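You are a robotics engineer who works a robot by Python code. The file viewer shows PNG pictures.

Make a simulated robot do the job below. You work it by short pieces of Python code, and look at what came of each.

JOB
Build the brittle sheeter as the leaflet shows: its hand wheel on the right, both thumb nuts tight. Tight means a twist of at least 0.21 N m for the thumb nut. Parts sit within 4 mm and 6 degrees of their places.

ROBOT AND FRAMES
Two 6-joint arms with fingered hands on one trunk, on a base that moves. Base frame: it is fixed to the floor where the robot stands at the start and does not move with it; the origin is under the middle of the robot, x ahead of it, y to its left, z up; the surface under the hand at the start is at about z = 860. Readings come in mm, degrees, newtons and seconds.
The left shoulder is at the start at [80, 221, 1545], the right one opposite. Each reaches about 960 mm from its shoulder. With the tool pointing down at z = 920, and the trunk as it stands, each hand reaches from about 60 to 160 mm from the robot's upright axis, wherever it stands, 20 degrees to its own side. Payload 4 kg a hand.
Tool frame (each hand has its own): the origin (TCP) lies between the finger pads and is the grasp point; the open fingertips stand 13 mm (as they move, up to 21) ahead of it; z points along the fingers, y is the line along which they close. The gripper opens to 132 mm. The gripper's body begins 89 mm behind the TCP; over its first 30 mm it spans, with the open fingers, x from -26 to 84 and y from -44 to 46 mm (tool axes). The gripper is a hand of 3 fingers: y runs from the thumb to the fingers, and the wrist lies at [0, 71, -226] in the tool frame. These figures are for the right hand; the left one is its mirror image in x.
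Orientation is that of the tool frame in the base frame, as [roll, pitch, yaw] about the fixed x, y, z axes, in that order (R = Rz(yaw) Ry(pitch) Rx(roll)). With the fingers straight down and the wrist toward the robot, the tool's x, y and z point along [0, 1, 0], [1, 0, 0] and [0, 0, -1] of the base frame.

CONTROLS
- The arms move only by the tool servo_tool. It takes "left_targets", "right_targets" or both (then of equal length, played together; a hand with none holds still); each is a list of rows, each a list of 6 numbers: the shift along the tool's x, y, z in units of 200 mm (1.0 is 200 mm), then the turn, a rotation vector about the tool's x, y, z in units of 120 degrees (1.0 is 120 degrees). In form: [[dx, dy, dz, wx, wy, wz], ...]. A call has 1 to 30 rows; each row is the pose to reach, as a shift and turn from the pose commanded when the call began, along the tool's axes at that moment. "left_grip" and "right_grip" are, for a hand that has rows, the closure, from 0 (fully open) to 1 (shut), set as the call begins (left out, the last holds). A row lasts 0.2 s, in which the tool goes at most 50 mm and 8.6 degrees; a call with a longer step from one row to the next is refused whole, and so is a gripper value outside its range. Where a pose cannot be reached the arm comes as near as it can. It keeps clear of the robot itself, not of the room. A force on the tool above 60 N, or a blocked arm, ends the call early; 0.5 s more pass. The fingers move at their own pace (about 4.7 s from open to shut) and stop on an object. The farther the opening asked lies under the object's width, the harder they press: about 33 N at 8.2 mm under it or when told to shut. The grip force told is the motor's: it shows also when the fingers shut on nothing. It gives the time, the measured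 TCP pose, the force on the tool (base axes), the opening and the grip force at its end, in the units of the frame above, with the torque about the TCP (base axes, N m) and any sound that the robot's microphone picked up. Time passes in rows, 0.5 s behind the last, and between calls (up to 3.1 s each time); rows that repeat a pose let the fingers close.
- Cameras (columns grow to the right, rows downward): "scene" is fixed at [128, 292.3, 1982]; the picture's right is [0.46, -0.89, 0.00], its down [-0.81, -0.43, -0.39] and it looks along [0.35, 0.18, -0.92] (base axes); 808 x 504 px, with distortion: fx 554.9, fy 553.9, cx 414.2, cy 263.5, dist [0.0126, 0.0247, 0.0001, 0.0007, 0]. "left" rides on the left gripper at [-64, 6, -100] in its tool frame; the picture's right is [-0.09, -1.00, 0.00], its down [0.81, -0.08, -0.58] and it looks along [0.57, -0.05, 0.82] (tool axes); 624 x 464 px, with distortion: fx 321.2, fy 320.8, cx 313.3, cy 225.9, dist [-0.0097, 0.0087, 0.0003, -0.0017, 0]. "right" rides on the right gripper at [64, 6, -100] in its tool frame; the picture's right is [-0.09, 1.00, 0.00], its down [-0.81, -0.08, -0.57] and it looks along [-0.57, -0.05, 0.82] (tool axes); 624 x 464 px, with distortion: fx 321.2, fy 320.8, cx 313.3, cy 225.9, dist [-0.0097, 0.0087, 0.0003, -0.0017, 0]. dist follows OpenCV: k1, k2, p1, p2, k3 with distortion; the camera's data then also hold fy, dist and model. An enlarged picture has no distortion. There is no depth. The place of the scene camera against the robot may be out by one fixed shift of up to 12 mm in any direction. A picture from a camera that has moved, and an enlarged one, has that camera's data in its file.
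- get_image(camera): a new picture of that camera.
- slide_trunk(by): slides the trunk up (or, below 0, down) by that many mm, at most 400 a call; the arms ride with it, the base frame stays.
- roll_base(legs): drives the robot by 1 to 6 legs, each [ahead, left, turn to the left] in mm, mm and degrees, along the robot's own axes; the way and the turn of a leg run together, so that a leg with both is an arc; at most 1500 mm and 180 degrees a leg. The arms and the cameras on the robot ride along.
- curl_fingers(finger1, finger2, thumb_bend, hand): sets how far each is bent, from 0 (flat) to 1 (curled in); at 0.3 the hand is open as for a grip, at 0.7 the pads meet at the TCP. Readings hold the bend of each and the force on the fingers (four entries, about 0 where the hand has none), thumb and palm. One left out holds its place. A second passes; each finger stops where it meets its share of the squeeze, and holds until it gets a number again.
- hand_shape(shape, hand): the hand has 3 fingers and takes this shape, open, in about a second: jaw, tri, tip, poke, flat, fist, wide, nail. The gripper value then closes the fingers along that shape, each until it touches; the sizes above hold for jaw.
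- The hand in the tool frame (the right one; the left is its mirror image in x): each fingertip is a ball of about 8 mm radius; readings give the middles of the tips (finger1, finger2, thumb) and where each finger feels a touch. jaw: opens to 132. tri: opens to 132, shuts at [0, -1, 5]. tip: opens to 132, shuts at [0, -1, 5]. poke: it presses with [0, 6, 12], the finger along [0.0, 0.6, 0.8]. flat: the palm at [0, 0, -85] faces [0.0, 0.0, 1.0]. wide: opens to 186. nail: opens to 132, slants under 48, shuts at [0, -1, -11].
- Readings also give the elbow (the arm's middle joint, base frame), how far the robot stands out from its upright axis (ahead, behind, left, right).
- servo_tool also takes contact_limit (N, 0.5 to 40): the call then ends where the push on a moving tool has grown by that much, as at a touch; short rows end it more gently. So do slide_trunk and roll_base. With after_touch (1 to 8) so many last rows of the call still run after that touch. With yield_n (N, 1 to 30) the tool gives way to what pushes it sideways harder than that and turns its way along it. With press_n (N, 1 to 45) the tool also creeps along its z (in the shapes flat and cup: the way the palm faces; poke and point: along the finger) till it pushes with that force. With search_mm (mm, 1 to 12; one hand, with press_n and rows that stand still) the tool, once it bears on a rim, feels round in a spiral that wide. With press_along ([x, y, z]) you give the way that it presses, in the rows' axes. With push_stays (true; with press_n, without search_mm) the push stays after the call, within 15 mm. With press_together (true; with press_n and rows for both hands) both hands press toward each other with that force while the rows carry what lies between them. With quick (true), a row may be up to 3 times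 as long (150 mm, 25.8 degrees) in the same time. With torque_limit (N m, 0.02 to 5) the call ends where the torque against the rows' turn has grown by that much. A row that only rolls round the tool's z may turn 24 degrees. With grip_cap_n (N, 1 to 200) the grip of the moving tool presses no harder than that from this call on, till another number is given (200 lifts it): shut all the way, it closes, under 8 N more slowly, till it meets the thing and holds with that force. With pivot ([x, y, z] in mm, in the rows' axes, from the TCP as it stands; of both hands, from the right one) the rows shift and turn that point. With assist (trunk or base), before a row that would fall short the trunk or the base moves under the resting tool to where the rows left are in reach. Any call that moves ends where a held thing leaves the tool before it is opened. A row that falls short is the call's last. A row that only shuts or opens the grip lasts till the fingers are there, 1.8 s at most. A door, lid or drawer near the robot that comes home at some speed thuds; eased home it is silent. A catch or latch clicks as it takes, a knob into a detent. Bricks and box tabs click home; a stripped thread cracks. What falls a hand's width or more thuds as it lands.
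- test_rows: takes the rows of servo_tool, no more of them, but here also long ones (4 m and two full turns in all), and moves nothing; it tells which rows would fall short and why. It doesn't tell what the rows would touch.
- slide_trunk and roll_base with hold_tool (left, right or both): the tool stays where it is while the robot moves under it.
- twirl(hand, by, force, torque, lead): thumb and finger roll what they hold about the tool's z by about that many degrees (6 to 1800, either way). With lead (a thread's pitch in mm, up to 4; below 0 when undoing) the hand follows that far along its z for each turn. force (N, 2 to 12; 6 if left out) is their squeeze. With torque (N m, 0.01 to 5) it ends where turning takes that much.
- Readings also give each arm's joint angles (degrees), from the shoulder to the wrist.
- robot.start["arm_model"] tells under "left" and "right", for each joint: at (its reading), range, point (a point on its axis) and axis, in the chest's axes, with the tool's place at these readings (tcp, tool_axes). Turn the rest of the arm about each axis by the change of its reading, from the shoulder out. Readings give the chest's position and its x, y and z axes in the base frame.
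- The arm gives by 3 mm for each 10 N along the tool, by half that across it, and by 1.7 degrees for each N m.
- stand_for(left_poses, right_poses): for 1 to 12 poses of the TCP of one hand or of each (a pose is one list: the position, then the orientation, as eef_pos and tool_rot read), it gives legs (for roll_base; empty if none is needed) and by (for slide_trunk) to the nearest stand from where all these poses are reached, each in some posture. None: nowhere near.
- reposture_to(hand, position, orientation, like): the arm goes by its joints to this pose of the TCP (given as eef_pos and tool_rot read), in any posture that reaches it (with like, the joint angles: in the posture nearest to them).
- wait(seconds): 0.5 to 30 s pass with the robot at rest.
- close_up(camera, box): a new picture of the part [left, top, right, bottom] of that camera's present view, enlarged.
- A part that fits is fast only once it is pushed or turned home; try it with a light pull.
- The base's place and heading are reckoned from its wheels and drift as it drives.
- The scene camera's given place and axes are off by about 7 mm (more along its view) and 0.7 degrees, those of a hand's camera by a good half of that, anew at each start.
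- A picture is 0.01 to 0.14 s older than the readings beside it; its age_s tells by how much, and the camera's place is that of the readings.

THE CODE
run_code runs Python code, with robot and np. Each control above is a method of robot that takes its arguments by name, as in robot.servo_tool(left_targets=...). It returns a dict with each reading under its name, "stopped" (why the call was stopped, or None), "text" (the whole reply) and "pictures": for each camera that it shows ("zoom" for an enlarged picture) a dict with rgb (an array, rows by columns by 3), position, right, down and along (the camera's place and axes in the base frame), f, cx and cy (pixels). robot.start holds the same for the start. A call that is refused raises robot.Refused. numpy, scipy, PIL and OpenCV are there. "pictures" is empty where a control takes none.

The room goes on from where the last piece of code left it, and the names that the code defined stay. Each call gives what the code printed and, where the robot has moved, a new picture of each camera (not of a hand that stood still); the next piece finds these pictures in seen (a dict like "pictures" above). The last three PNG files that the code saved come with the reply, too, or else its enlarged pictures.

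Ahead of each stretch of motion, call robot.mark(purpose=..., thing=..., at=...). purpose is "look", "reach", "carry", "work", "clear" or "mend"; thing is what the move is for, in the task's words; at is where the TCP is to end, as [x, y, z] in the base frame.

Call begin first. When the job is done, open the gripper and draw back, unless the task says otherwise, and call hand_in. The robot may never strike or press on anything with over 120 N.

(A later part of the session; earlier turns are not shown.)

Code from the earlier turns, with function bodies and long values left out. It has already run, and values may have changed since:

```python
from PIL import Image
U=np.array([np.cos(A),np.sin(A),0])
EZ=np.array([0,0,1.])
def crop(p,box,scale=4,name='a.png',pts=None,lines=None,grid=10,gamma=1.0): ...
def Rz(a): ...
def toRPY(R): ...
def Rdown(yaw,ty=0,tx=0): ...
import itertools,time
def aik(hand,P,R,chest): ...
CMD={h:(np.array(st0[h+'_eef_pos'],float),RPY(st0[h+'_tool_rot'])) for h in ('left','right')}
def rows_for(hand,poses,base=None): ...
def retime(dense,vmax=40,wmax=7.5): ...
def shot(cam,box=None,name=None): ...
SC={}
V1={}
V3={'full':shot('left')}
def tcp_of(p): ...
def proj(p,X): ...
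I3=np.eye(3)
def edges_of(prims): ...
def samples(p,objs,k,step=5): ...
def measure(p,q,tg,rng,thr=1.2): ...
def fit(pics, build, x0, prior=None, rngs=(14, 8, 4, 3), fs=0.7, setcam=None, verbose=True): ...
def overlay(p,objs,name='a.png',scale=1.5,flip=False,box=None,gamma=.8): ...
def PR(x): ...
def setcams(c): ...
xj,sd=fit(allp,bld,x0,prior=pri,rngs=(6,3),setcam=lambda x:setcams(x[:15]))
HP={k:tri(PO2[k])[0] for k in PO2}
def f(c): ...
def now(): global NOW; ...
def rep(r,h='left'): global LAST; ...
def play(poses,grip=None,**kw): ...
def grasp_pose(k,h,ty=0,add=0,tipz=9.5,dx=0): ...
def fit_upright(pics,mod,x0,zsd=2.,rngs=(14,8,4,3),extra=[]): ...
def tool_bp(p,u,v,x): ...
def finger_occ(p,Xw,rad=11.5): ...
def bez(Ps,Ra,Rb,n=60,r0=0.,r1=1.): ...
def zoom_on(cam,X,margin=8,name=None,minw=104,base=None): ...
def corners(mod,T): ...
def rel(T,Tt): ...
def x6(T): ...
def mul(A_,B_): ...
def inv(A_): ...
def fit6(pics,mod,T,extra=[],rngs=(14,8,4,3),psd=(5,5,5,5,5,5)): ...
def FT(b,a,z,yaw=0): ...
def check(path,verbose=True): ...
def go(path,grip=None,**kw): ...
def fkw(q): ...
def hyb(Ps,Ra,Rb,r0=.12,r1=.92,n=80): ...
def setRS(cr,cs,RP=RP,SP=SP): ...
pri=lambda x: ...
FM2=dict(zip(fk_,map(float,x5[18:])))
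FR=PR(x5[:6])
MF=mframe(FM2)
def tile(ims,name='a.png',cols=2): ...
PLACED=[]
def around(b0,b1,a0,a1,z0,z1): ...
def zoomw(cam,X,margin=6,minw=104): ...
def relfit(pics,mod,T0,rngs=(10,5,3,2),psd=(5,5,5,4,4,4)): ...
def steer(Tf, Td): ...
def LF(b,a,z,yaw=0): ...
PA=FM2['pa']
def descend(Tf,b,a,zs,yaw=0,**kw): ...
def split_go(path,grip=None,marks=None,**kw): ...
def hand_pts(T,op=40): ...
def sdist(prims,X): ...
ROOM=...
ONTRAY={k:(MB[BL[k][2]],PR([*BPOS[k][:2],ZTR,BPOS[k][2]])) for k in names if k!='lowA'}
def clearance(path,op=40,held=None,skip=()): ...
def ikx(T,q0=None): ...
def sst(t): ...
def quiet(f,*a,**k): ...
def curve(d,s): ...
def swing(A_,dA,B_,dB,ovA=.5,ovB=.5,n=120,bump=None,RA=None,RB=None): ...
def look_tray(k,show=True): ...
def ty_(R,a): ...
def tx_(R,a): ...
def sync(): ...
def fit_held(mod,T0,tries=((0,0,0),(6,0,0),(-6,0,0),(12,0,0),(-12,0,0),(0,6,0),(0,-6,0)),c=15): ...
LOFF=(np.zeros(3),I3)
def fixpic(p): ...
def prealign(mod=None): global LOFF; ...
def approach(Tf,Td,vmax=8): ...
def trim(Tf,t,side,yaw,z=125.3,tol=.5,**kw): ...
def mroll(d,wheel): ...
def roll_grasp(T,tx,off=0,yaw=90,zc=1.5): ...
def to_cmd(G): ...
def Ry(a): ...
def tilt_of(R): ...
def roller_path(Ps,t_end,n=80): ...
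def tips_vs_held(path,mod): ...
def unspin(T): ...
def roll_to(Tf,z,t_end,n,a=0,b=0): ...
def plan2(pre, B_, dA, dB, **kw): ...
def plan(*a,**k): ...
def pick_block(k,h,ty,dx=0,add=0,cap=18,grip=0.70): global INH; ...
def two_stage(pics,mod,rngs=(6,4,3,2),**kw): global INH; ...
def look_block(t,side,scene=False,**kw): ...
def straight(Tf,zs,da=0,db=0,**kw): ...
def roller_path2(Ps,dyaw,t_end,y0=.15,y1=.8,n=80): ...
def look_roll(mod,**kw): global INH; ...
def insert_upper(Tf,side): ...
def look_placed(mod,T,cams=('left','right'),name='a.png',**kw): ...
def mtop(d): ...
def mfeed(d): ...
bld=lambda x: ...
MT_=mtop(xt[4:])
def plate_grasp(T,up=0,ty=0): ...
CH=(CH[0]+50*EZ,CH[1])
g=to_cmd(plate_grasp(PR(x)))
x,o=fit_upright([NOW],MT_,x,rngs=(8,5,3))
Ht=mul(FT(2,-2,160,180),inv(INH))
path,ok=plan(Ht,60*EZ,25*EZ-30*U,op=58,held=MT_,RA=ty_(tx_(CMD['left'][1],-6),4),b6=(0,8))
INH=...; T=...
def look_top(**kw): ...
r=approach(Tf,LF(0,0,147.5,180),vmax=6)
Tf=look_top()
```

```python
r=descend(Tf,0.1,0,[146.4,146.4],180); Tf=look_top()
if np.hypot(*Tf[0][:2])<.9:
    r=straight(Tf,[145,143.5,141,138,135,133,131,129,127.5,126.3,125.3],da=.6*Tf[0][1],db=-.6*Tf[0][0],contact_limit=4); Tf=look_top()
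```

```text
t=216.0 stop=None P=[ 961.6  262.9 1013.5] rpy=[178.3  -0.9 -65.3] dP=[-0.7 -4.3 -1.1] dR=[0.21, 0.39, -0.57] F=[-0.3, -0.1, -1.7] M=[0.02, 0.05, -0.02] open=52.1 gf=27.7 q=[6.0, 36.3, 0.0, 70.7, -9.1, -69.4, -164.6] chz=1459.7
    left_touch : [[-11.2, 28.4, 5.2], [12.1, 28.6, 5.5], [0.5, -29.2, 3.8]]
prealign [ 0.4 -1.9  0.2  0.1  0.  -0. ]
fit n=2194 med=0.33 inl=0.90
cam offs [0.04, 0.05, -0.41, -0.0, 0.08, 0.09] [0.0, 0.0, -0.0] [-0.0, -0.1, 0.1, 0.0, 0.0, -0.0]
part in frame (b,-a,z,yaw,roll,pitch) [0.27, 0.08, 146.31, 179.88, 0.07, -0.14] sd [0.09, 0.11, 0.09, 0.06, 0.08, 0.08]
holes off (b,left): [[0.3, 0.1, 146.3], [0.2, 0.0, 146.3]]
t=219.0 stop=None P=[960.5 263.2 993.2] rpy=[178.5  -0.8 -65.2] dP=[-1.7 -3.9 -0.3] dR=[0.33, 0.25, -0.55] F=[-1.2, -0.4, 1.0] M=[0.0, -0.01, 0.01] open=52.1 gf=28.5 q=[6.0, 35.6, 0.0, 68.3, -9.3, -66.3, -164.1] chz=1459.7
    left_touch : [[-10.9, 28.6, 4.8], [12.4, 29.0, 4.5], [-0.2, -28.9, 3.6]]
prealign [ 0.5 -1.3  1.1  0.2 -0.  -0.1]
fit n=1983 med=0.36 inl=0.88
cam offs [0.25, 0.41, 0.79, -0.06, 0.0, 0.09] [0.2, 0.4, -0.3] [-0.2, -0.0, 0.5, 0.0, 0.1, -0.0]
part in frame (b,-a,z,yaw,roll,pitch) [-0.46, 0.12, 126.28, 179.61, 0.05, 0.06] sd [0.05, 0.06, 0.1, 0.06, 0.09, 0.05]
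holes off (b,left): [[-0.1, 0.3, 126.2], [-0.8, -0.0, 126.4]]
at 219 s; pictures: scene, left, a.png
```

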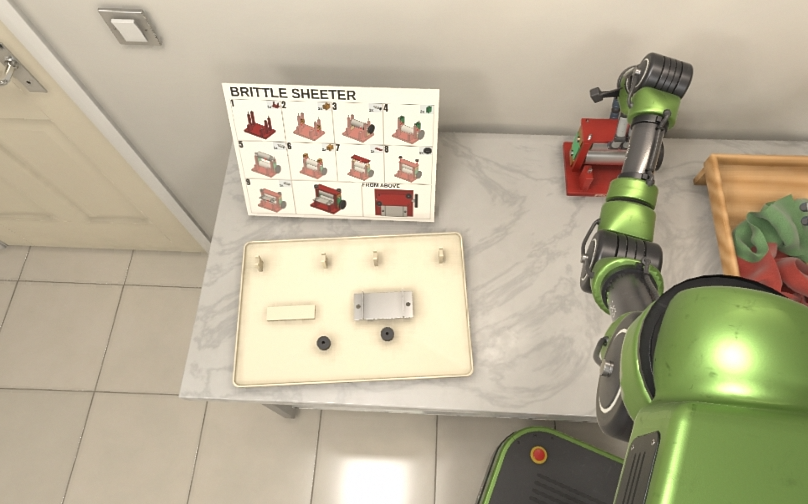

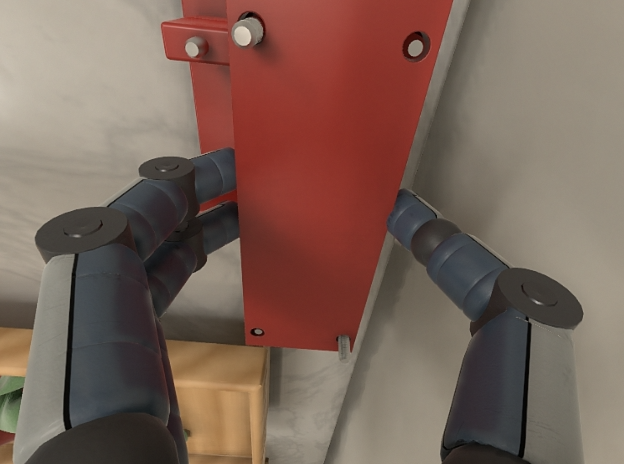

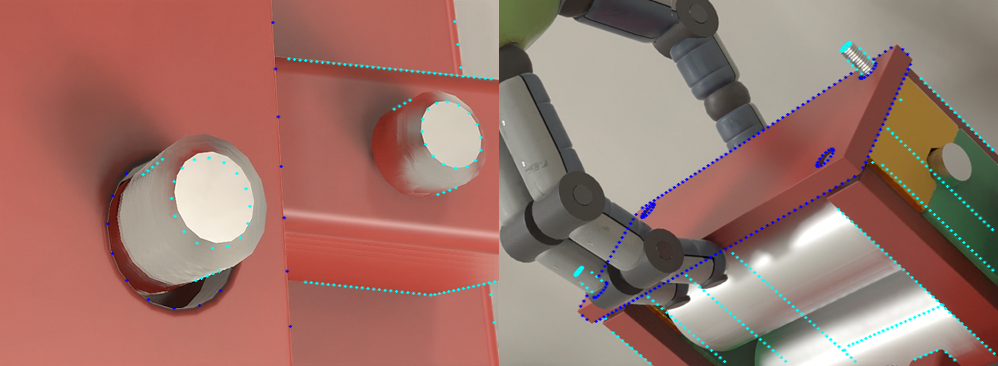

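```python
robot.mark(purpose='clear',thing='top plate',at=(CMD['left'][0]+45*EZ).tolist())
r=rep(robot.hand_shape(shape='tip',hand='left')); print(r['left_fingertips'],r['left_bend'],r['left_finger forces'])
PLACED.append((MT_,LF(-.3,0,126.2,179.7)))
def mnut(d):
    R,h0,h1,rh=d; pr=[('circ',2,[0,0,h1],rh)]; V=[np.array([R*np.cos(t),R*np.sin(t),0]) for t in np.radians(np.arange(13)*30+15)]
    for a,b in zip(V[:-1],V[1:]):
        pr+=[('line',a*.9+b*.1+h*EZ,a*.1+b*.9+h*EZ) for h in (h0,h1)]+[('line',a+(h0+1)*EZ,a+(h1-1)*EZ)]
    m=dict(prims=pr+[('cyl',2,[0,0,0],h0-.4,h1+.4,R*.966+.5)]); m['keep']=lambda X:np.abs(np.hypot(X[:,0],X[:,1])-(R*.966+.5))>1e-4
    return m
def fit_nut(pics,X,d,free=False,yaws=(0,10,20),zsd=1.5):
    best=None
    for y in yaws:
        x0=np.r_[X,y,d]; sdv=np.r_[5,5,zsd,30,([1,2,.001,.5] if free else [.001]*4)]
        b=lambda x:[(mnut(x[4:]),PR(x[:4]))]
        x,sd=fit(pics,b,x0,prior=lambda x:(x-x0)/sdv,rngs=(16,8,4,2),verbose=False); s=0
        for p in pics:
            idx,t,q,tg=samples(p,b(x),0); qm,n,w_=measure(p,q,tg,3); s+=np.sum(w_*(np.linalg.norm(qm-q,axis=1)<1))
        if best is None or s>best[0]: best=(s,x,b(x))
    return best[1],best[2]
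setcams(xj[:15])
xn1,o1=fit_nut([V3['feed'],V1['low'],SC['blocks']],HP['nR']-[0,0,15],[13.8,4,15,3.25],True); print(np.round(xn1,2).tolist())
xn2,o2=fit_nut([V3['top'],V1['b'],SC['left']],HP['nL']-[0,0,15],[13.8,4,15,3.25],True); print(np.round(xn2,2).tolist())
pz=zoomw('right',around(15,30,60,75,130,150),2)
tile([overlay(V3['feed'],o1,None,2.5,True,box=[170,20,370,200]),crop(pz,[230,150,400,310],3,None,grid=0)[::-1,::-1]])
```

```text
t=219.9 stop=None P=[961.6 264.4 991.1] rpy=[178.4  -0.8 -65.1] dP=[-0.7 -2.7 -2.4] dR=[0.28, 0.39, -0.45] F=[0.6, 0.0, 0.0] M=[0.01, -0.02, 0.0] open=130.4 gf=0.0 q=[6.0, 35.6, 0.0, 68.0, -9.3, -66.1, -164.0] chz=1459.6
[[-12.0, 70.9, 6.3], [12.0, 71.4, 5.9], [0.1, -71.8, 5.4]] [0.32, 0.31, 0.3] [0.0, 0.0, 0.0, 0.0, 0.0, 0.0]
[374.56, 505.67, 863.68, 23.76, 13.96, 3.89, 15.0, 3.24]
[299.83, 611.34, 864.04, 3.96, 13.94, 3.99, 15.0, 3.23]
at 220 s; pictures: scene, left, a.png
```

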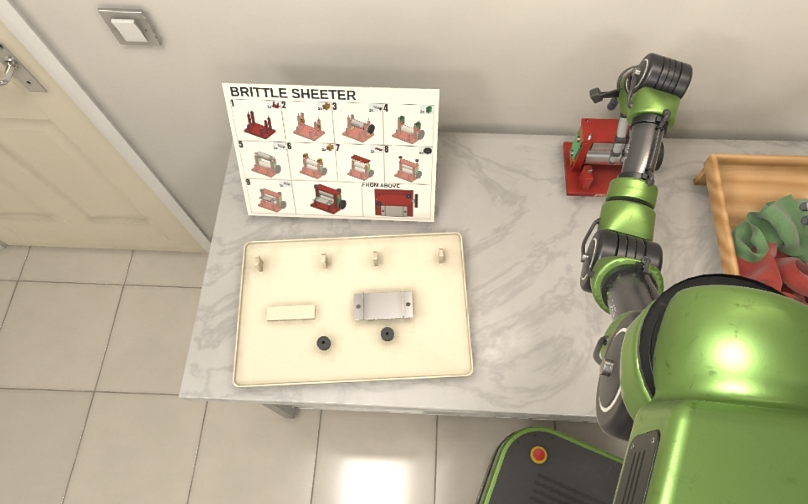

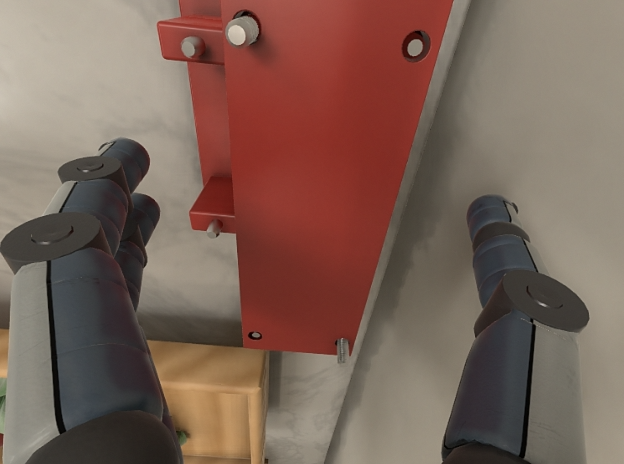

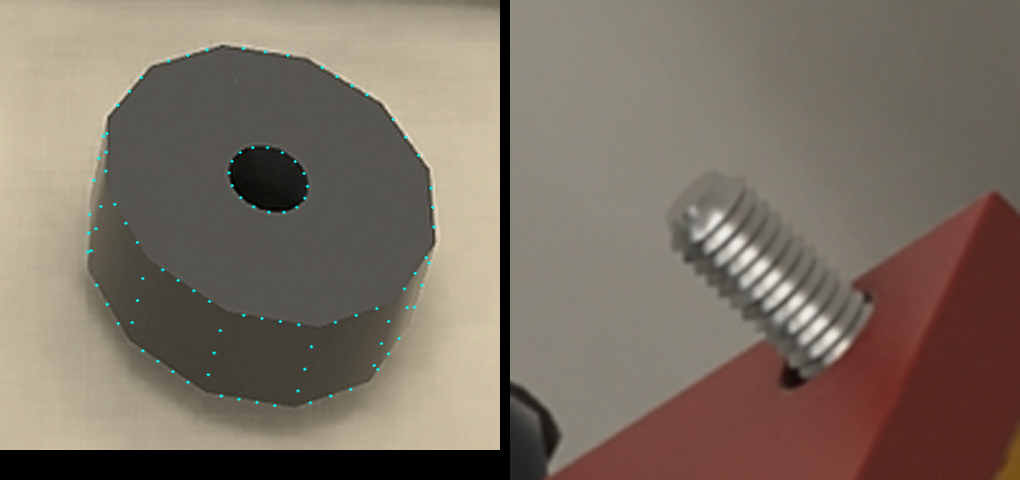

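```python
DN=[13.95,4,15,3.24]; MN=mnut(DN); MN['E']=edges_of(MN['prims'])
ONTRAY['nutR']=(MN,PR(xn1[:4])); ONTRAY['nutL']=(MN,PR(xn2[:4]))
def nut_grasp(x,yaw,up=0,tipz=5.3,h=12): R=Rdown(yaw); return x[:3]+(h+up)*EZ-R@[0,-.4,tipz],R
G=nut_grasp(xn1,23.8); Hh=nut_grasp(xn1,23.8,22); print(aik('left',*G,CH))
path,ok=plan(Hh,50*EZ-25*U,40*EZ,near=('nutR','feed','wall'),op=110); print(plan.txt.split('\n')[1])
def look_nut(k):
    T=ONTRAY[k][1]; y=toRPY(T[1])[2]; x,o=fit_nut([NOW],T[0],DN,yaws=(y,),zsd=2); p=zoom_on('left',corners(MN,PR(x[:4])),margin=14,base=NOW)
    x,o=fit_nut([p],x[:3],DN,yaws=(y,),zsd=2); print(k,'was',T[0],'now',x[:4],'in tool',rel(PR(x[:4]),tcp_of(NOW))[0]); overlay(p,o,'a.png',.7,True); ONTRAY[k]=(MN,PR(x[:4])); return x[:4]
if plan.pen<200 and 'every row' in plan.txt:
    robot.mark(purpose='reach',thing='first thumb nut',at=G[0].tolist())
    r=split_go(path,grip=0.69); print(r['left_fingertips']); x=look_nut('nutR')
    p=fixpic(shot('scene',[555,110,680,205])); Image.fromarray(p['rgb'][:,100:700]).save('b.png')
```

```text
[  69.8   -9.6    0.   110.3  -26.1  -70.2 -137.7]
bump (20, 0, 0) pen 0 {'placed8': (16.7, 4), 'frame': (22.2, 3), 'placed7': (24.4, 4), 'feed': (23.4, 19)} [[985, -165, 1004], [893, -41, 1007], [740, 109, 996], [594, 253, 965]]
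20 rows; margin 7.4 at 1 [   6.4   36.8    0.    72.    -8.8  -71.3 -164.6] | every row is in reach
t=224.4 stop=None P=[374.3 505.4 904.5] rpy=[-179.9    0.3   23.4] dP=[-0.4  0.1  1.5] dR=[0.02, 0.3, -0.37] F=[1.2, 0.1, 0.1] M=[-0.02, 0.0, 0.03] open=40.0 gf=0.0 q=[70.1, -9.9, 0.0, 113.8, -25.6, -72.6, -139.7] chz=1458.6
[[-12.3, 28.7, 5.0], [12.4, 28.1, 5.3], [-0.7, -28.9, 3.9]]
nutR was [374.6 505.7 863.7] now [375.1 507.4 865.   24. ] in tool [ 1.7 -1.5 39.6]
at 224 s; pictures: scene, left, a.png, b.png
```

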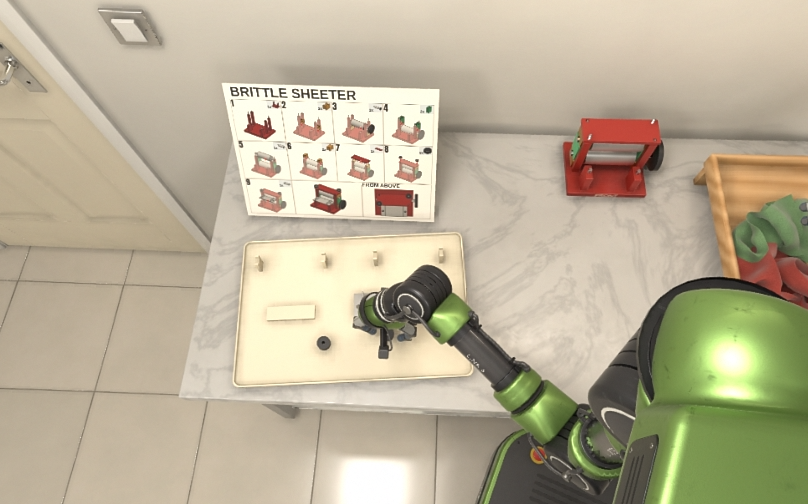

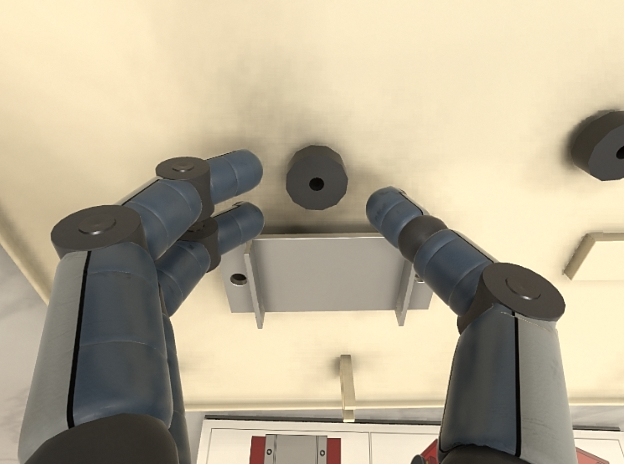

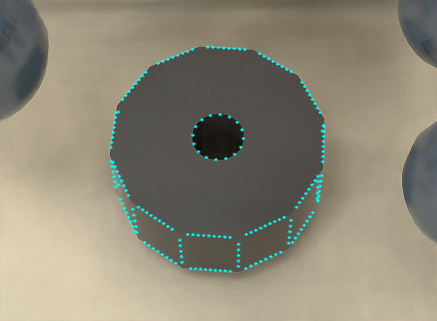

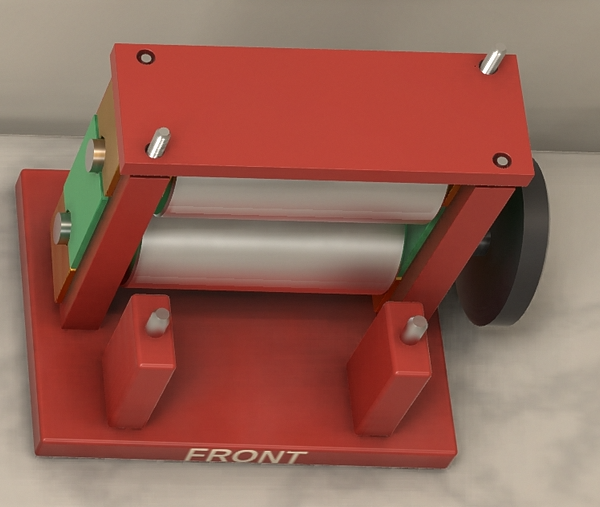

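```python
def fit_nut6(T0):
    p=zoom_on('left',corners(MN,T0),margin=14,base=NOW); q={k:v for k,v in p.items() if k!='tips'}; best=None
    for y in (0,8,-8,15):
        T,o,sd=quiet(fit6,[q],MN,(T0[0],T0[1]@Rz(y)),rngs=(16,8,4,2),psd=(3,3,3,4,4,20))
        idx,t,qq,tg=samples(q,o,0); qm,n,w_=measure(q,qq,tg,3); s=np.sum(w_*(np.linalg.norm(qm-qq,axis=1)<1))
        if best is None or s>best[0]: best=(s,T,o)
    overlay(q,best[2],'a.png',.7,True); I_=rel(best[1],tcp_of(p)); print('nut',x6(best[1]),'in tool',I_[0]); return I_
def pick_nut(k,x,yaw):
    global INH
    R=Rdown(yaw); g=to_cmd((x[:3]-R@[0,1.3,16.6],R)); a=CMD['left']
    r=play(retime(bez([a[0],g[0]+12*EZ,g[0]],a[1],g[1],r1=.6),vmax=8)); x=look_nut(k); e=rel(PR(x),tcp_of(NOW))[0]-[0,1.3,16.6]
    if np.abs(e).max()>3: raise RuntimeError('not centred')
    if max(r['left_finger forces'])>.8: e[2]=-.8
    r=play([(CMD['left'][0]+R@(e*(np.abs(e)>.7)),CMD['left'][1])]*4,grip=1.0,grip_cap_n=10); print(r['left_finger forces'],r['left_fingertips'])
    INH=fit_nut6(PR(x)); del ONTRAY[k]
VF4=shot('left',[215,222,440,340])
pick_nut('nutR',x,24)
```

```text
t=225.8 stop=None P=[374.2 508.5 879.2] rpy=[-179.8   -0.1   24. ] dP=[-0.8 -0.  -0.8] dR=[0.26, 0.32, -0.39] F=[-0.4, -0.2, -0.1] M=[0.05, 0.01, 0.0] open=40.0 gf=0.1 q=[70.3, -9.8, 0.0, 109.9, -26.1, -69.0, -137.6] chz=1458.6
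nutR was [375.1 507.4 865. ] now [374.9 507.2 862.6  24.2] in tool [ 0.1  1.6 16.6]
t=227.9 stop=None P=[374.1 508.4 879. ] rpy=[-179.8   -0.1   24. ] dP=[-0.8 -0.1 -1. ] dR=[0.26, 0.31, -0.39] F=[-0.5, -0.3, 0.4] M=[0.0, 0.0, 0.04] open=18.5 gf=8.6 q=[70.3, -9.8, 0.0, 109.9, -26.1, -69.0, -137.5] chz=1458.6
    left_mean force : [-0.03, -0.1, 0.18]
    left_touch : [[-7.8, 15.3, 5.5], [8.2, 13.6, 4.5], [-1.2, -10.9, 4.0]]
[4.4, 4.0, 0.0, 0.2, 8.4, 0.1] [[-11.4, 19.8, 4.3], [11.7, 18.2, 4.8], [-0.5, -16.4, 4.8]]
nut [375.1 506.6 863.3  25.6   1.6  -0.6] in tool [ 0.1  2.2 15.8]
at 228 s; pictures: scene, left, a.png
```

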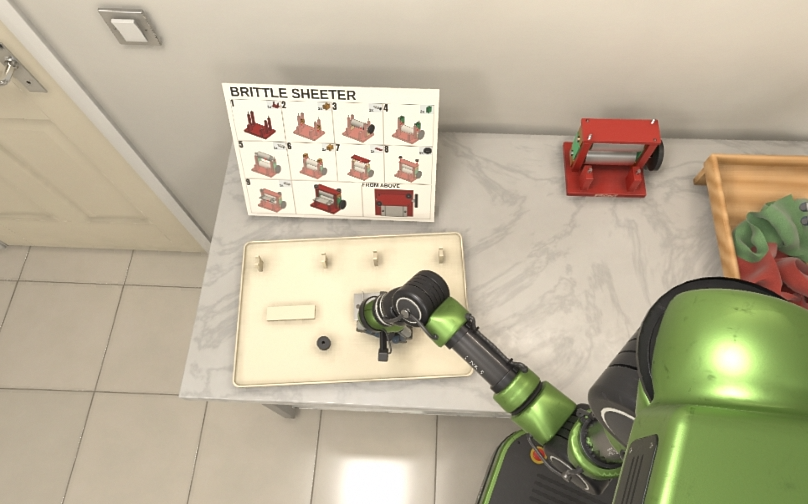

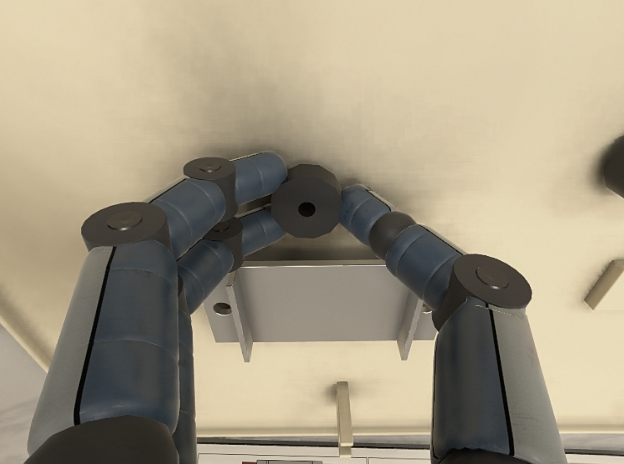

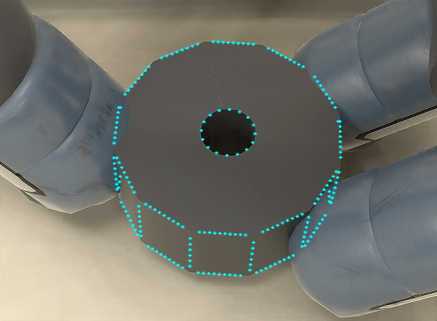

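```python
Tp=PLACED.pop()[1]
pics=[zoomw('right',around(-30,30,-80,80,110,146)),zoomw('right',around(-85,55,-88,88,0,140),2),zoomw('scene',around(-85,55,-88,88,0,140),2)]
PLACED.append((MT_,Tp)); quiet(relfit,pics,None,None,rngs=(12,6,3)); PLACED.pop()
for p in pics: p['_b']=p['fix']
Tp,ob=relfit(pics,MT_,mul(FR,Tp),rngs=(5,3,2))
MF0=MF; c=Tp[0]
MF=dict(prims=MF0['prims']+[('box',c+[-28.84,-79.44,0],c+[28.84,79.44,7.8],(.3,.3,.3))]+[('circ',2,c+[i*22.35,i*67.53,7.8],3.71) for i in (1,-1)],keep=MF0['keep']); MF['E']=edges_of(MF['prims'])
ZPL=c[2]+7.8; SB=FM2['sb']
def look_nutF(side,scene=True,**kw):
    prealign(MN); T0=mul(LOFF,mul(tcp_of(NOW),INH)); b,a=side*SB,side*PA; X=np.vstack([corners(MN,T0),around(b-8,b+8,a-12,a+12,128,146)])
    pics=[zoomw('left',corners(MN,T0),12),zoomw('left',around(b-12,b+12,a-14,a+14,130,146)),fixpic(dict(NOW)),zoomw('right',X),zoomw('right',around(-85,55,-88,88,0,140),2)]
    if scene: pics.append(zoomw('scene',np.vstack([X,around(-85,55,-88,0,0,100)]),2))
    pics[0].pop('tips'); Tf,ob=two_stage(pics,MN,**kw); tile([overlay(pics[i],ob[:2],None,.8,True) for i in (1,3)])
    print('nut off stud',np.round(Tf[0]-[b,-a,FM2['Hs']],2).tolist(),'over plate',round(Tf[0][2]-ZPL,2)); return Tf
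def nut_over(side,z,yaw): R=Rdown(yaw); return FT(side*SB+2,side*PA-2,z)[0]-R@INH[0],R
Ht=nut_over(-1,160,-10); print(aik('left',*Ht,CH))
path,ok=plan(Ht,55*EZ,15*EZ-20*U,op=23,held=MN,near=('feed',)); print(plan.txt.split('\n')[1])
if plan.pen<200 and 'every row' in plan.txt:
    robot.mark(purpose='carry',thing='first thumb nut',at=(Ht[0]-17*EZ).tolist())
    r=split_go(path); INH=fit_nut6(mul(tcp_of(NOW),INH)); Tf=look_nutF(-1)
```

```text
fit n=1478 med=0.24 inl=0.95
cam offs [0.0, 0.0, 0.0, 0.0, 0.0, 0.0] [0.1, 0.2, -0.2] [-0.1, 0.0, 0.2, -0.0, -0.0, -0.0]
part in frame (b,-a,z,yaw,roll,pitch) [-0.28, 0.58, 126.2, 179.94, -0.04, 0.05] sd [0.15, 0.14, 0.13, 0.11, 0.13, 0.12]
[   6.5   39.     0.    69.2  -37.1  -91.6 -117.1]
bump (20, 0, 0) pen 0 {'table': (6.0, 0), 'feed': (13.0, 0), 'frame': (21.3, 17)} [[555, 302, 890], [647, 192, 984], [821, 60, 995], [944, -98, 1047]]
18 rows; margin 19.8 at 15 [   6.6   35.8    0.    76.9  -37.3  -95.2 -119.6] | every row is in reach
t=232.2 stop=None P=[ 918.1  309.6 1033.2] rpy=[180.   -0.  -10.2] dP=[-0.5 -3.4 -1.8] dR=[-0.01, -0.01, -0.24] F=[-0.2, 0.3, 0.0] M=[0.0, 0.0, -0.04] open=18.5 gf=9.3 q=[5.9, 37.6, 0.0, 71.3, -37.2, -92.1, -117.2] chz=1460.5
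    left_touch : [[-7.4, 15.0, 5.4], [8.5, 12.8, 5.5], [-0.7, -9.9, 4.0]]
nut [ 917.8  307.6 1017.4   -8.5    2.     0.1] in tool [ 0.1  2.1 15.8]
prealign [ 0.2 -0.5  0.4 -0.1  0.1  0. ]
fit n=1974 med=0.28 inl=0.92
cam offs [-0.01, 0.02, 0.07, -0.02, 0.02, 0.01] [0.0, 0.0, -0.0] [-0.1, -0.1, 0.1, 0.0, 0.0, -0.0]
part in frame (b,-a,z,yaw,roll,pitch) [-22.21, 67.35, 157.16, -32.87, 2.11, -0.16] sd [0.09, 0.06, 0.1, 0.19, 0.16, 0.37]
nut off stud [0.05, -0.2, 11.85] over plate 23.16
at 232 s; pictures: scene, left, a.png
```

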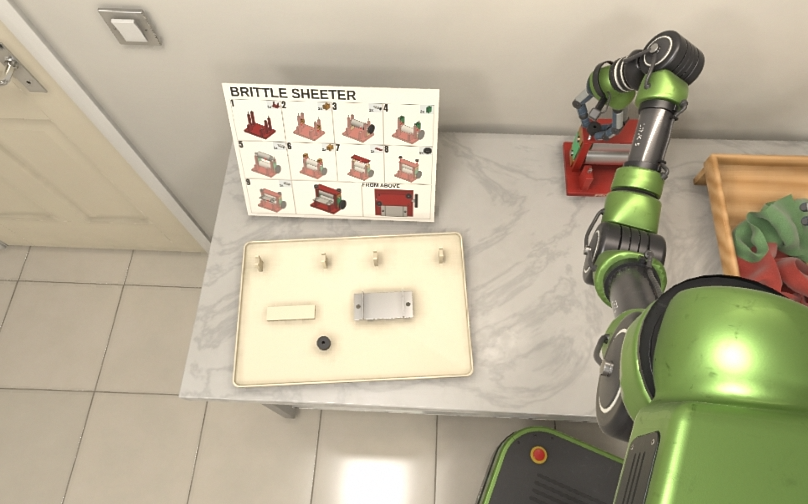

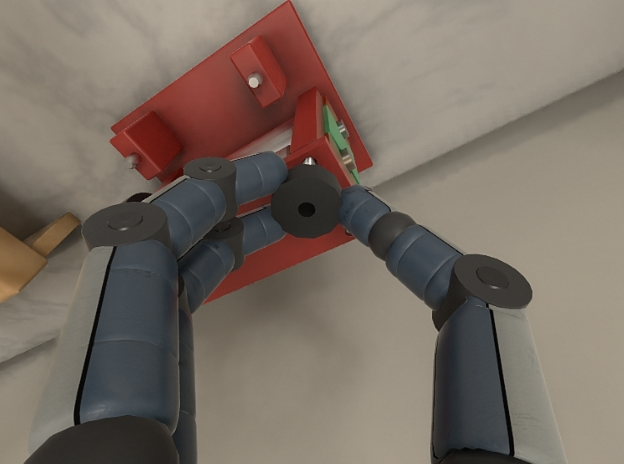

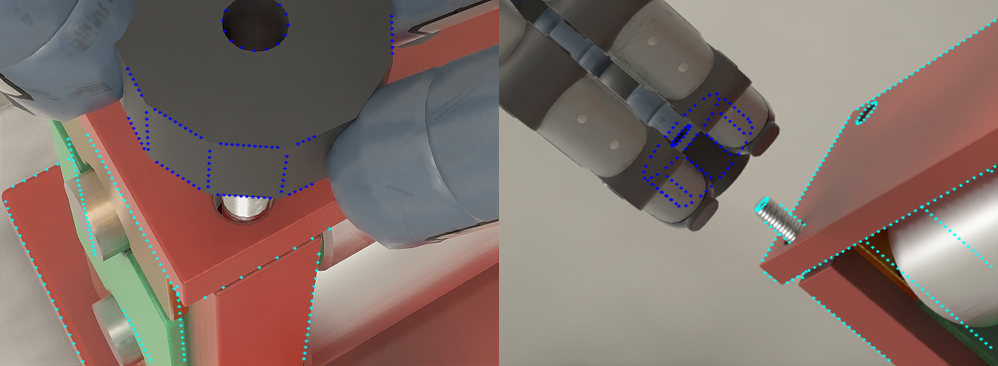

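```python
T0=mul(FR,Tf); pics=[zoomw('right',np.vstack([corners(MN,T0),around(-30,-14,-80,-55,128,146)])),zoomw('right',around(-85,55,-88,88,0,140),2),zoomw('scene',np.vstack([corners(MN,T0),around(-85,0,-88,-30,0,146)]),2)]
x_,ob=relfit(pics,None,None); ims=[]
for p in (pics[0],pics[2]):
    u,v=proj(p,T0[0])[0].astype(int); ims.append(overlay(p,[(MF,FR),(MN,T0)],None,3.2,p['cam']=='right',box=[max(0,u-95),max(0,v-95),u+95,v+95],gamma=.55))
tile(ims)
```

```text
fit n=1024 med=0.30 inl=0.91
cam offs [0.0, 0.0, 0.0, 0.0, 0.0, 0.0] [1.4, -0.1, 0.7] [0.0, 0.1, -0.1, -0.0, -0.0, 0.0]
at 232 s; pictures: a.png
```

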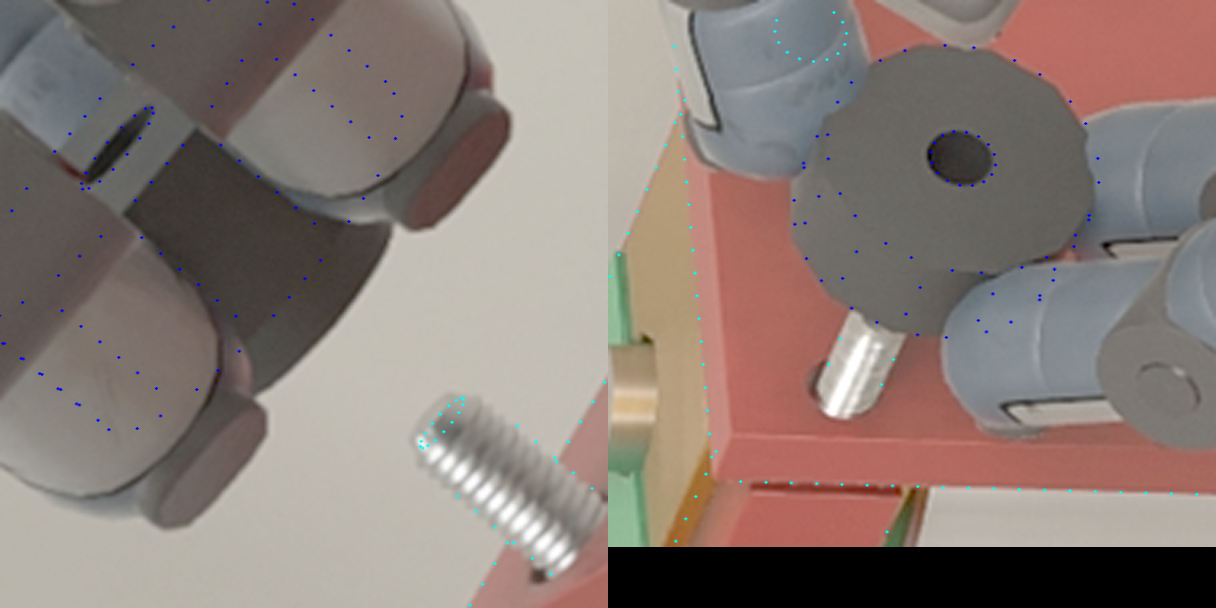

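```python
def nut_down(Tf,side,zs,**kw):
    y=toRPY(Tf[1])[2]; return play([steer(Tf,LF(side*SB,side*PA,z,y)) for z in zs],**kw)
r=nut_down(Tf,-1,[154,150.5,148,146.5,145.3,144.3,143.3,142.3,141.3],contact_limit=2.5); Tf=look_nutF(-1)
```

```text
t=234.3 stop=None P=[ 918.7  310.  1018. ] rpy=[177.9   0.4 -10.3] dP=[ 0.2 -3.7 -1.1] dR=[0.07, 0.29, -0.32] F=[-0.4, -0.1, 0.1] M=[0.02, -0.01, -0.01] open=18.4 gf=9.6 q=[6.7, 37.9, 0.0, 68.5, -35.2, -90.8, -116.5] chz=1460.5
    left_touch : [[-7.2, 15.1, 5.4], [8.3, 13.5, 5.2], [-1.4, -9.9, 4.0]]
prealign [ 0.2 -1.1 -0.2 -0.1  0.1  0.1]
fit n=1935 med=0.27 inl=0.91
cam offs [0.04, 0.01, -0.02, -0.02, 0.02, 0.01] [-0.0, -0.0, 0.0] [-0.1, 0.0, 0.1, 0.0, -0.0, 0.0]
part in frame (b,-a,z,yaw,roll,pitch) [-22.05, 67.97, 142.93, -32.9, -0.98, 1.88] sd [0.09, 0.06, 0.1, 0.19, 0.15, 0.38]
nut off stud [0.2, 0.42, -2.38] over plate 8.93
at 234 s; pictures: scene, left, a.png
```

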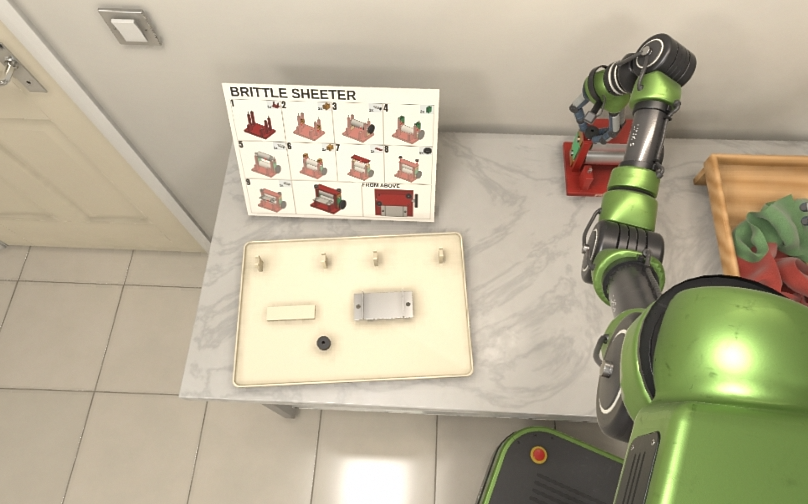

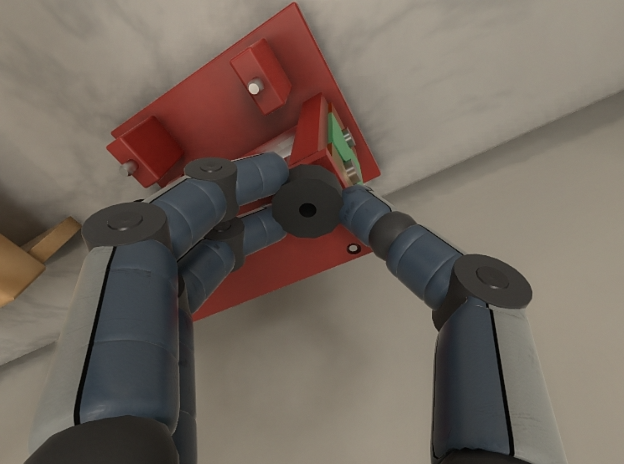

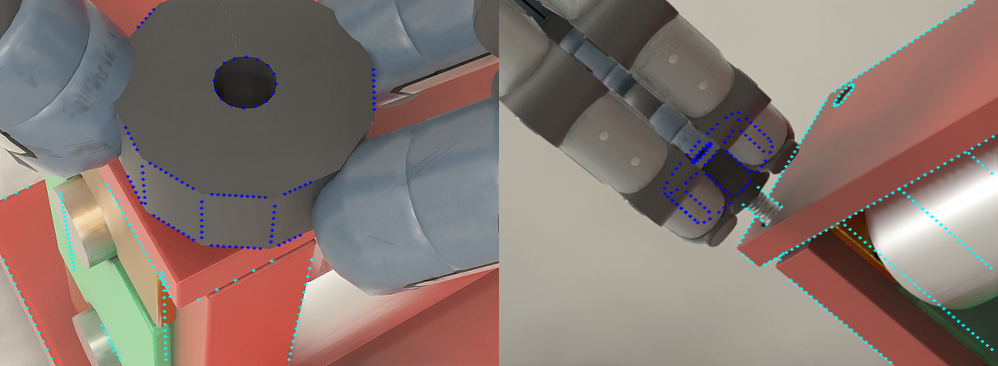

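```python
def about(T,c,deg):  # turn the tool clockwise (seen from above) about the upright through tool point c
    p=T[0]+T[1]@c; Q=Rz(-deg); return p+Q@(T[0]-p),Q@T[1]
robot.mark(purpose='work',thing='first thumb nut',at=(CMD['left'][0]-8*EZ).tolist())
a=CMD['left']; poses=[about(a,INH[0],d) for d in (0,0,4,11,18,25,30)]
r=robot.servo_tool(left_targets=rows_for('left',poses),press_n=2.5); CMD['left']=poses[-1]; rep(r)
INH=fit_nut6(mul(tcp_of(NOW),INH)); Tf=look_nutF(-1)
```

```text
t=236.3 stop=None P=[ 919.4  308.7 1012.5] rpy=[177.8   0.4 -40.4] dP=[-0.3 -4.3 -6.6] dR=[0.18, 0.3, -0.36] F=[-0.6, -2.3, 2.9] M=[-0.01, -0.01, 0.04] open=19.2 gf=10.1 q=[8.5, 33.4, 0.0, 75.5, -22.6, -78.1, -144.3] chz=1459.3
    left_touch : [[-8.0, 14.9, 4.7], [8.0, 13.4, 4.1], [-0.2, -9.6, 3.6]]
nut [917.7 306.8 997.5 -37.2   0.    0.4] in tool [ 0.1  1.9 15.1]
prealign [ 0.5 -1.8 -1.5 -0.2 -0.   0.1]
fit n=1953 med=0.23 inl=0.90
cam offs [0.34, -0.33, -0.56, -0.35, 0.02, -0.05] [-0.1, -0.0, 0.1] [0.0, -0.0, 0.0, 0.0, 0.0, -0.0]
part in frame (b,-a,z,yaw,roll,pitch) [-22.46, 67.71, 138.68, -61.37, 0.14, -0.03] sd [0.09, 0.07, 0.12, 0.17, 0.19, 0.37]
nut off stud [-0.2, 0.16, -6.62] over plate 4.68
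at 236 s; pictures: scene, left, a.png
```

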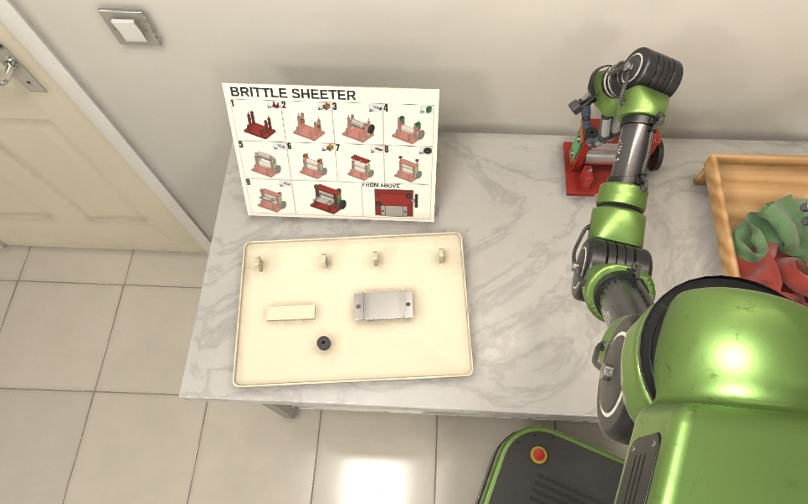

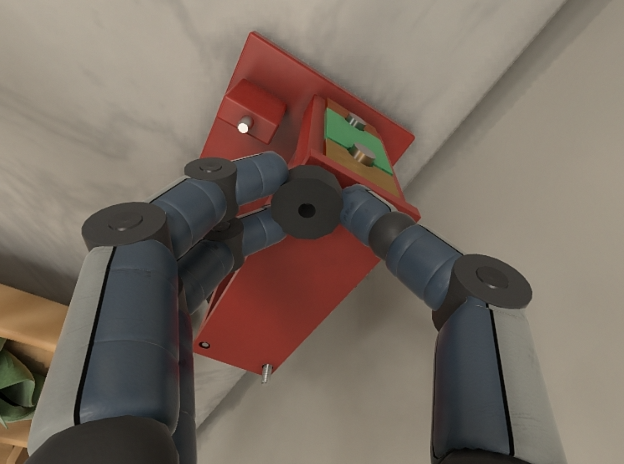

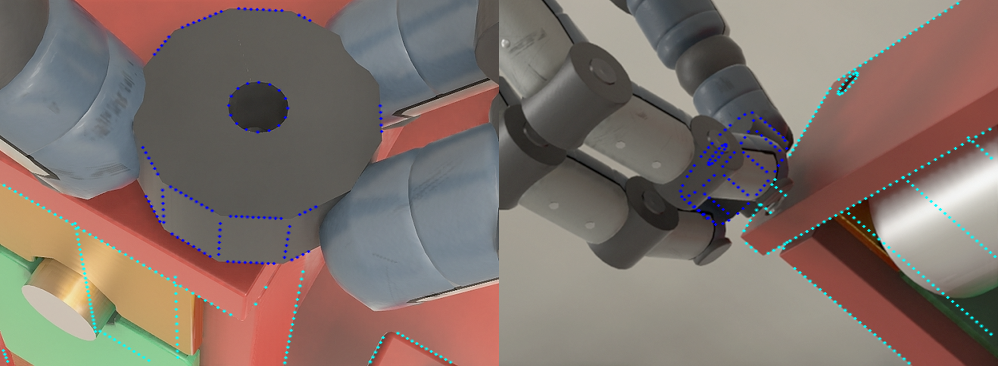

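```python
sync()
r=rep(robot.twirl(hand='left',by=360,force=6,torque=0.26,lead=1.0)); print(r['left_fingertips']); sync()
INH=fit_nut6(mul(tcp_of(NOW),INH)); Tf=look_nutF(-1)
```

```text
t=276.0 stop=None P=[ 917.5  306.7 1009.6] rpy=[178.1   0.6 -39.6] dP=[-1.9 -2.  -2.9] dR=[0.3, -0.09, 0.72] F=[-0.1, -0.6, 0.4] M=[0.01, -0.03, 0.01] open=26.1 gf=0.1 q=[8.1, 32.9, 0.0, 76.0, -23.4, -78.3, -143.3] chz=1459.0
    left_mean force : [-0.31, 0.52, 0.27]
    fingers rolled : 360.0
    strokes : 6
[[-11.5, 21.0, 4.1], [11.7, 21.1, 5.5], [-0.4, -23.9, 3.1]]
nut [916.1 306.1 995.7 -22.3   4.3  -2.1] in tool [-0.6  0.9 13.9]
prealign [ 0.1 -1.5 -2.2 -0.1 -0.   0. ]
fit n=1684 med=0.32 inl=0.86
cam offs [0.13, -0.05, -0.22, -0.03, -0.04, 0.06] [-0.0, -0.1, 0.0] [-0.0, 0.0, 0.1, -0.0, -0.0, -0.0]
part in frame (b,-a,z,yaw,roll,pitch) [-24.09, 67.38, 137.75, -46.84, 4.38, -2.55] sd [0.12, 0.11, 0.13, 0.34, 0.4, 0.38]
nut off stud [-1.83, -0.17, -7.56] over plate 3.75
at 276 s; pictures: scene, left, a.png
```

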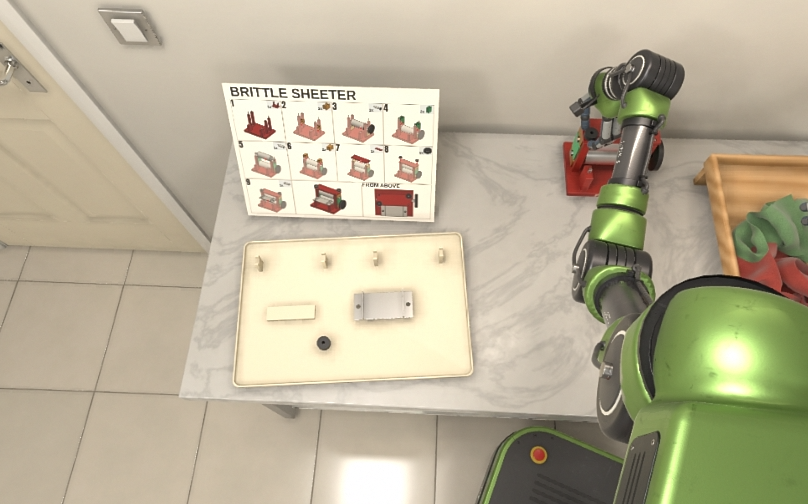

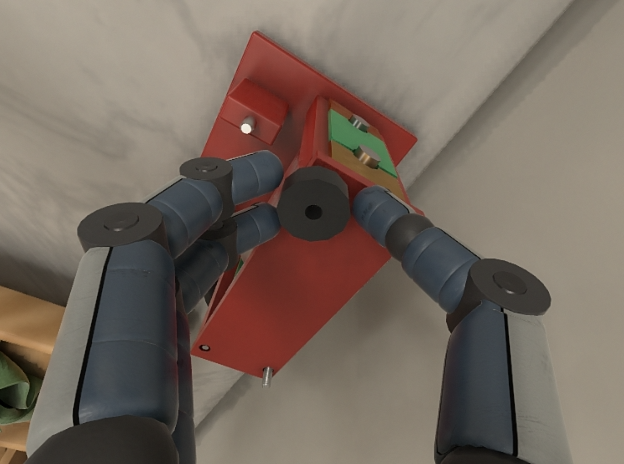

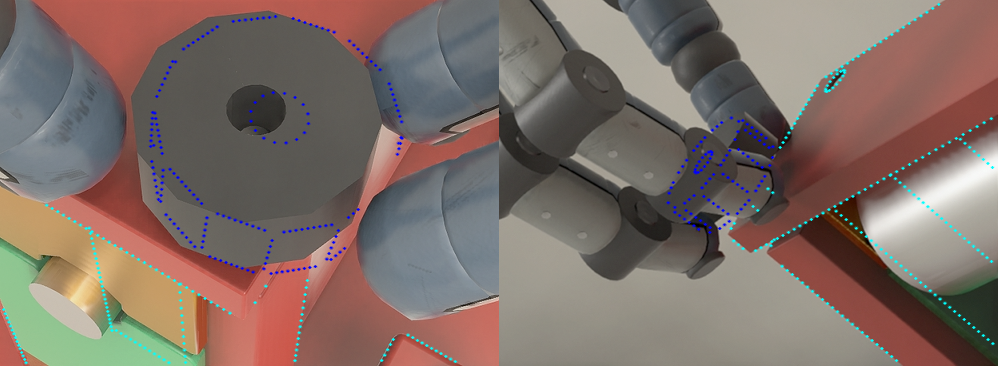

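```python
def nut_on_stud(side,z0,scene=True,name='a.png'):
    global INH
    b,a=side*SB,side*PA; Tn=LF(b,a,z0); PLACED.append((MN,Tn))
    try:
        prealign(); X=np.vstack([corners(MN,mul(FR,Tn)),around(b-8,b+8,a-12,a+12,128,146)])
        pics=[zoomw('left',corners(MN,mul(FR,Tn)),14),fixpic(dict(NOW)),zoomw('right',X),zoomw('right',around(-85,55,-88,88,0,140),2)]
        xc,_=quiet(relfit,pics,None,None,rngs=(12,6,3,2))
    finally: PLACED.pop()
    q=pics[0]; q.pop('tips'); best=None
    for y,dz in itertools.product((0,10,20),(-1.5,0,1.5)):
        bl=lambda x:[(MN,FT(b+x[0],a+x[1],x[2],x[3]))]
        x,sd=fit([q],bl,[0,0,z0+dz,y],prior=lambda x:x[:2]/.15,rngs=(14,7,3),verbose=False)
        idx,t,qq,tg=samples(q,bl(x),0); qm,n,w_=measure(q,qq,tg,3); s=np.sum(w_*(np.linalg.norm(qm-qq,axis=1)<1.2))
        if best is None or s>best[0]: best=(s,x,bl(x))
    x=best[1]; INH=rel(mul(q['_n'],rel(best[2][0][1],q['fix'])),tcp_of(q))
    print('score',round(best[0]),'nut',np.round(x,2).tolist(),'over plate',round(x[2]-ZPL,2),'in tool',INH[0],'axis in tool',np.degrees(INH[1][:2,2]))
    tile([overlay(q,best[2],None,.8,True),overlay(pics[2],[],None,.8,True,gamma=.6)],name); return x
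xN=nut_on_stud(-1,137.5)
```

```text
prealign [ 0.1 -1.5 -2.2 -0.1 -0.   0. ]
score 263 nut [-0.49, -0.28, 138.49, 10.28] over plate 4.49 in tool [-0.1 -0.4 13.9] axis in tool [-0.4  1.4]
at 276 s; pictures: a.png
```

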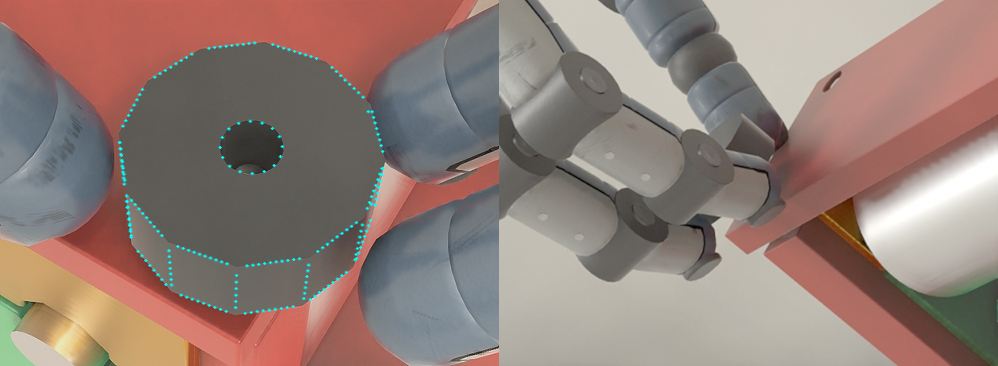

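```python
r=rep(robot.twirl(hand='left',by=1800,force=6,torque=0.26,lead=0.45)); print(r['left_fingertips']); sync()
xN=nut_on_stud(-1,135)
```

```text
t=323.4 stop=the twist at the wrist rose to the torque asked for P=[ 915.6  308.4 1009.4] rpy=[178.1   2.6 -27.9] dP=[-1.9  1.8 -0.2] dR=[1.13, 1.72, 11.73] F=[0.6, 0.3, -0.2] M=[-0.01, -0.01, 0.0] open=47.2 gf=0.0 q=[6.8, 35.3, 0.0, 71.8, -30.5, -83.4, -132.4] chz=1459.0
    left_mean force : [-1.08, 0.96, 0.52]
    fingers rolled : 246.0
    strokes : 6
[[-12.1, 31.8, 5.1], [11.6, 31.7, 5.6], [0.5, -33.3, 3.4]]
prealign [ 0.  -0.3  0.  -0.2  0.1  0.1]
score 94 nut [-0.37, -0.33, 134.32, 20.98] over plate 0.32 in tool [ 3.4 -0.9 15.5] axis in tool [-1.9  1.5]
at 323 s; pictures: scene, left, a.png
```

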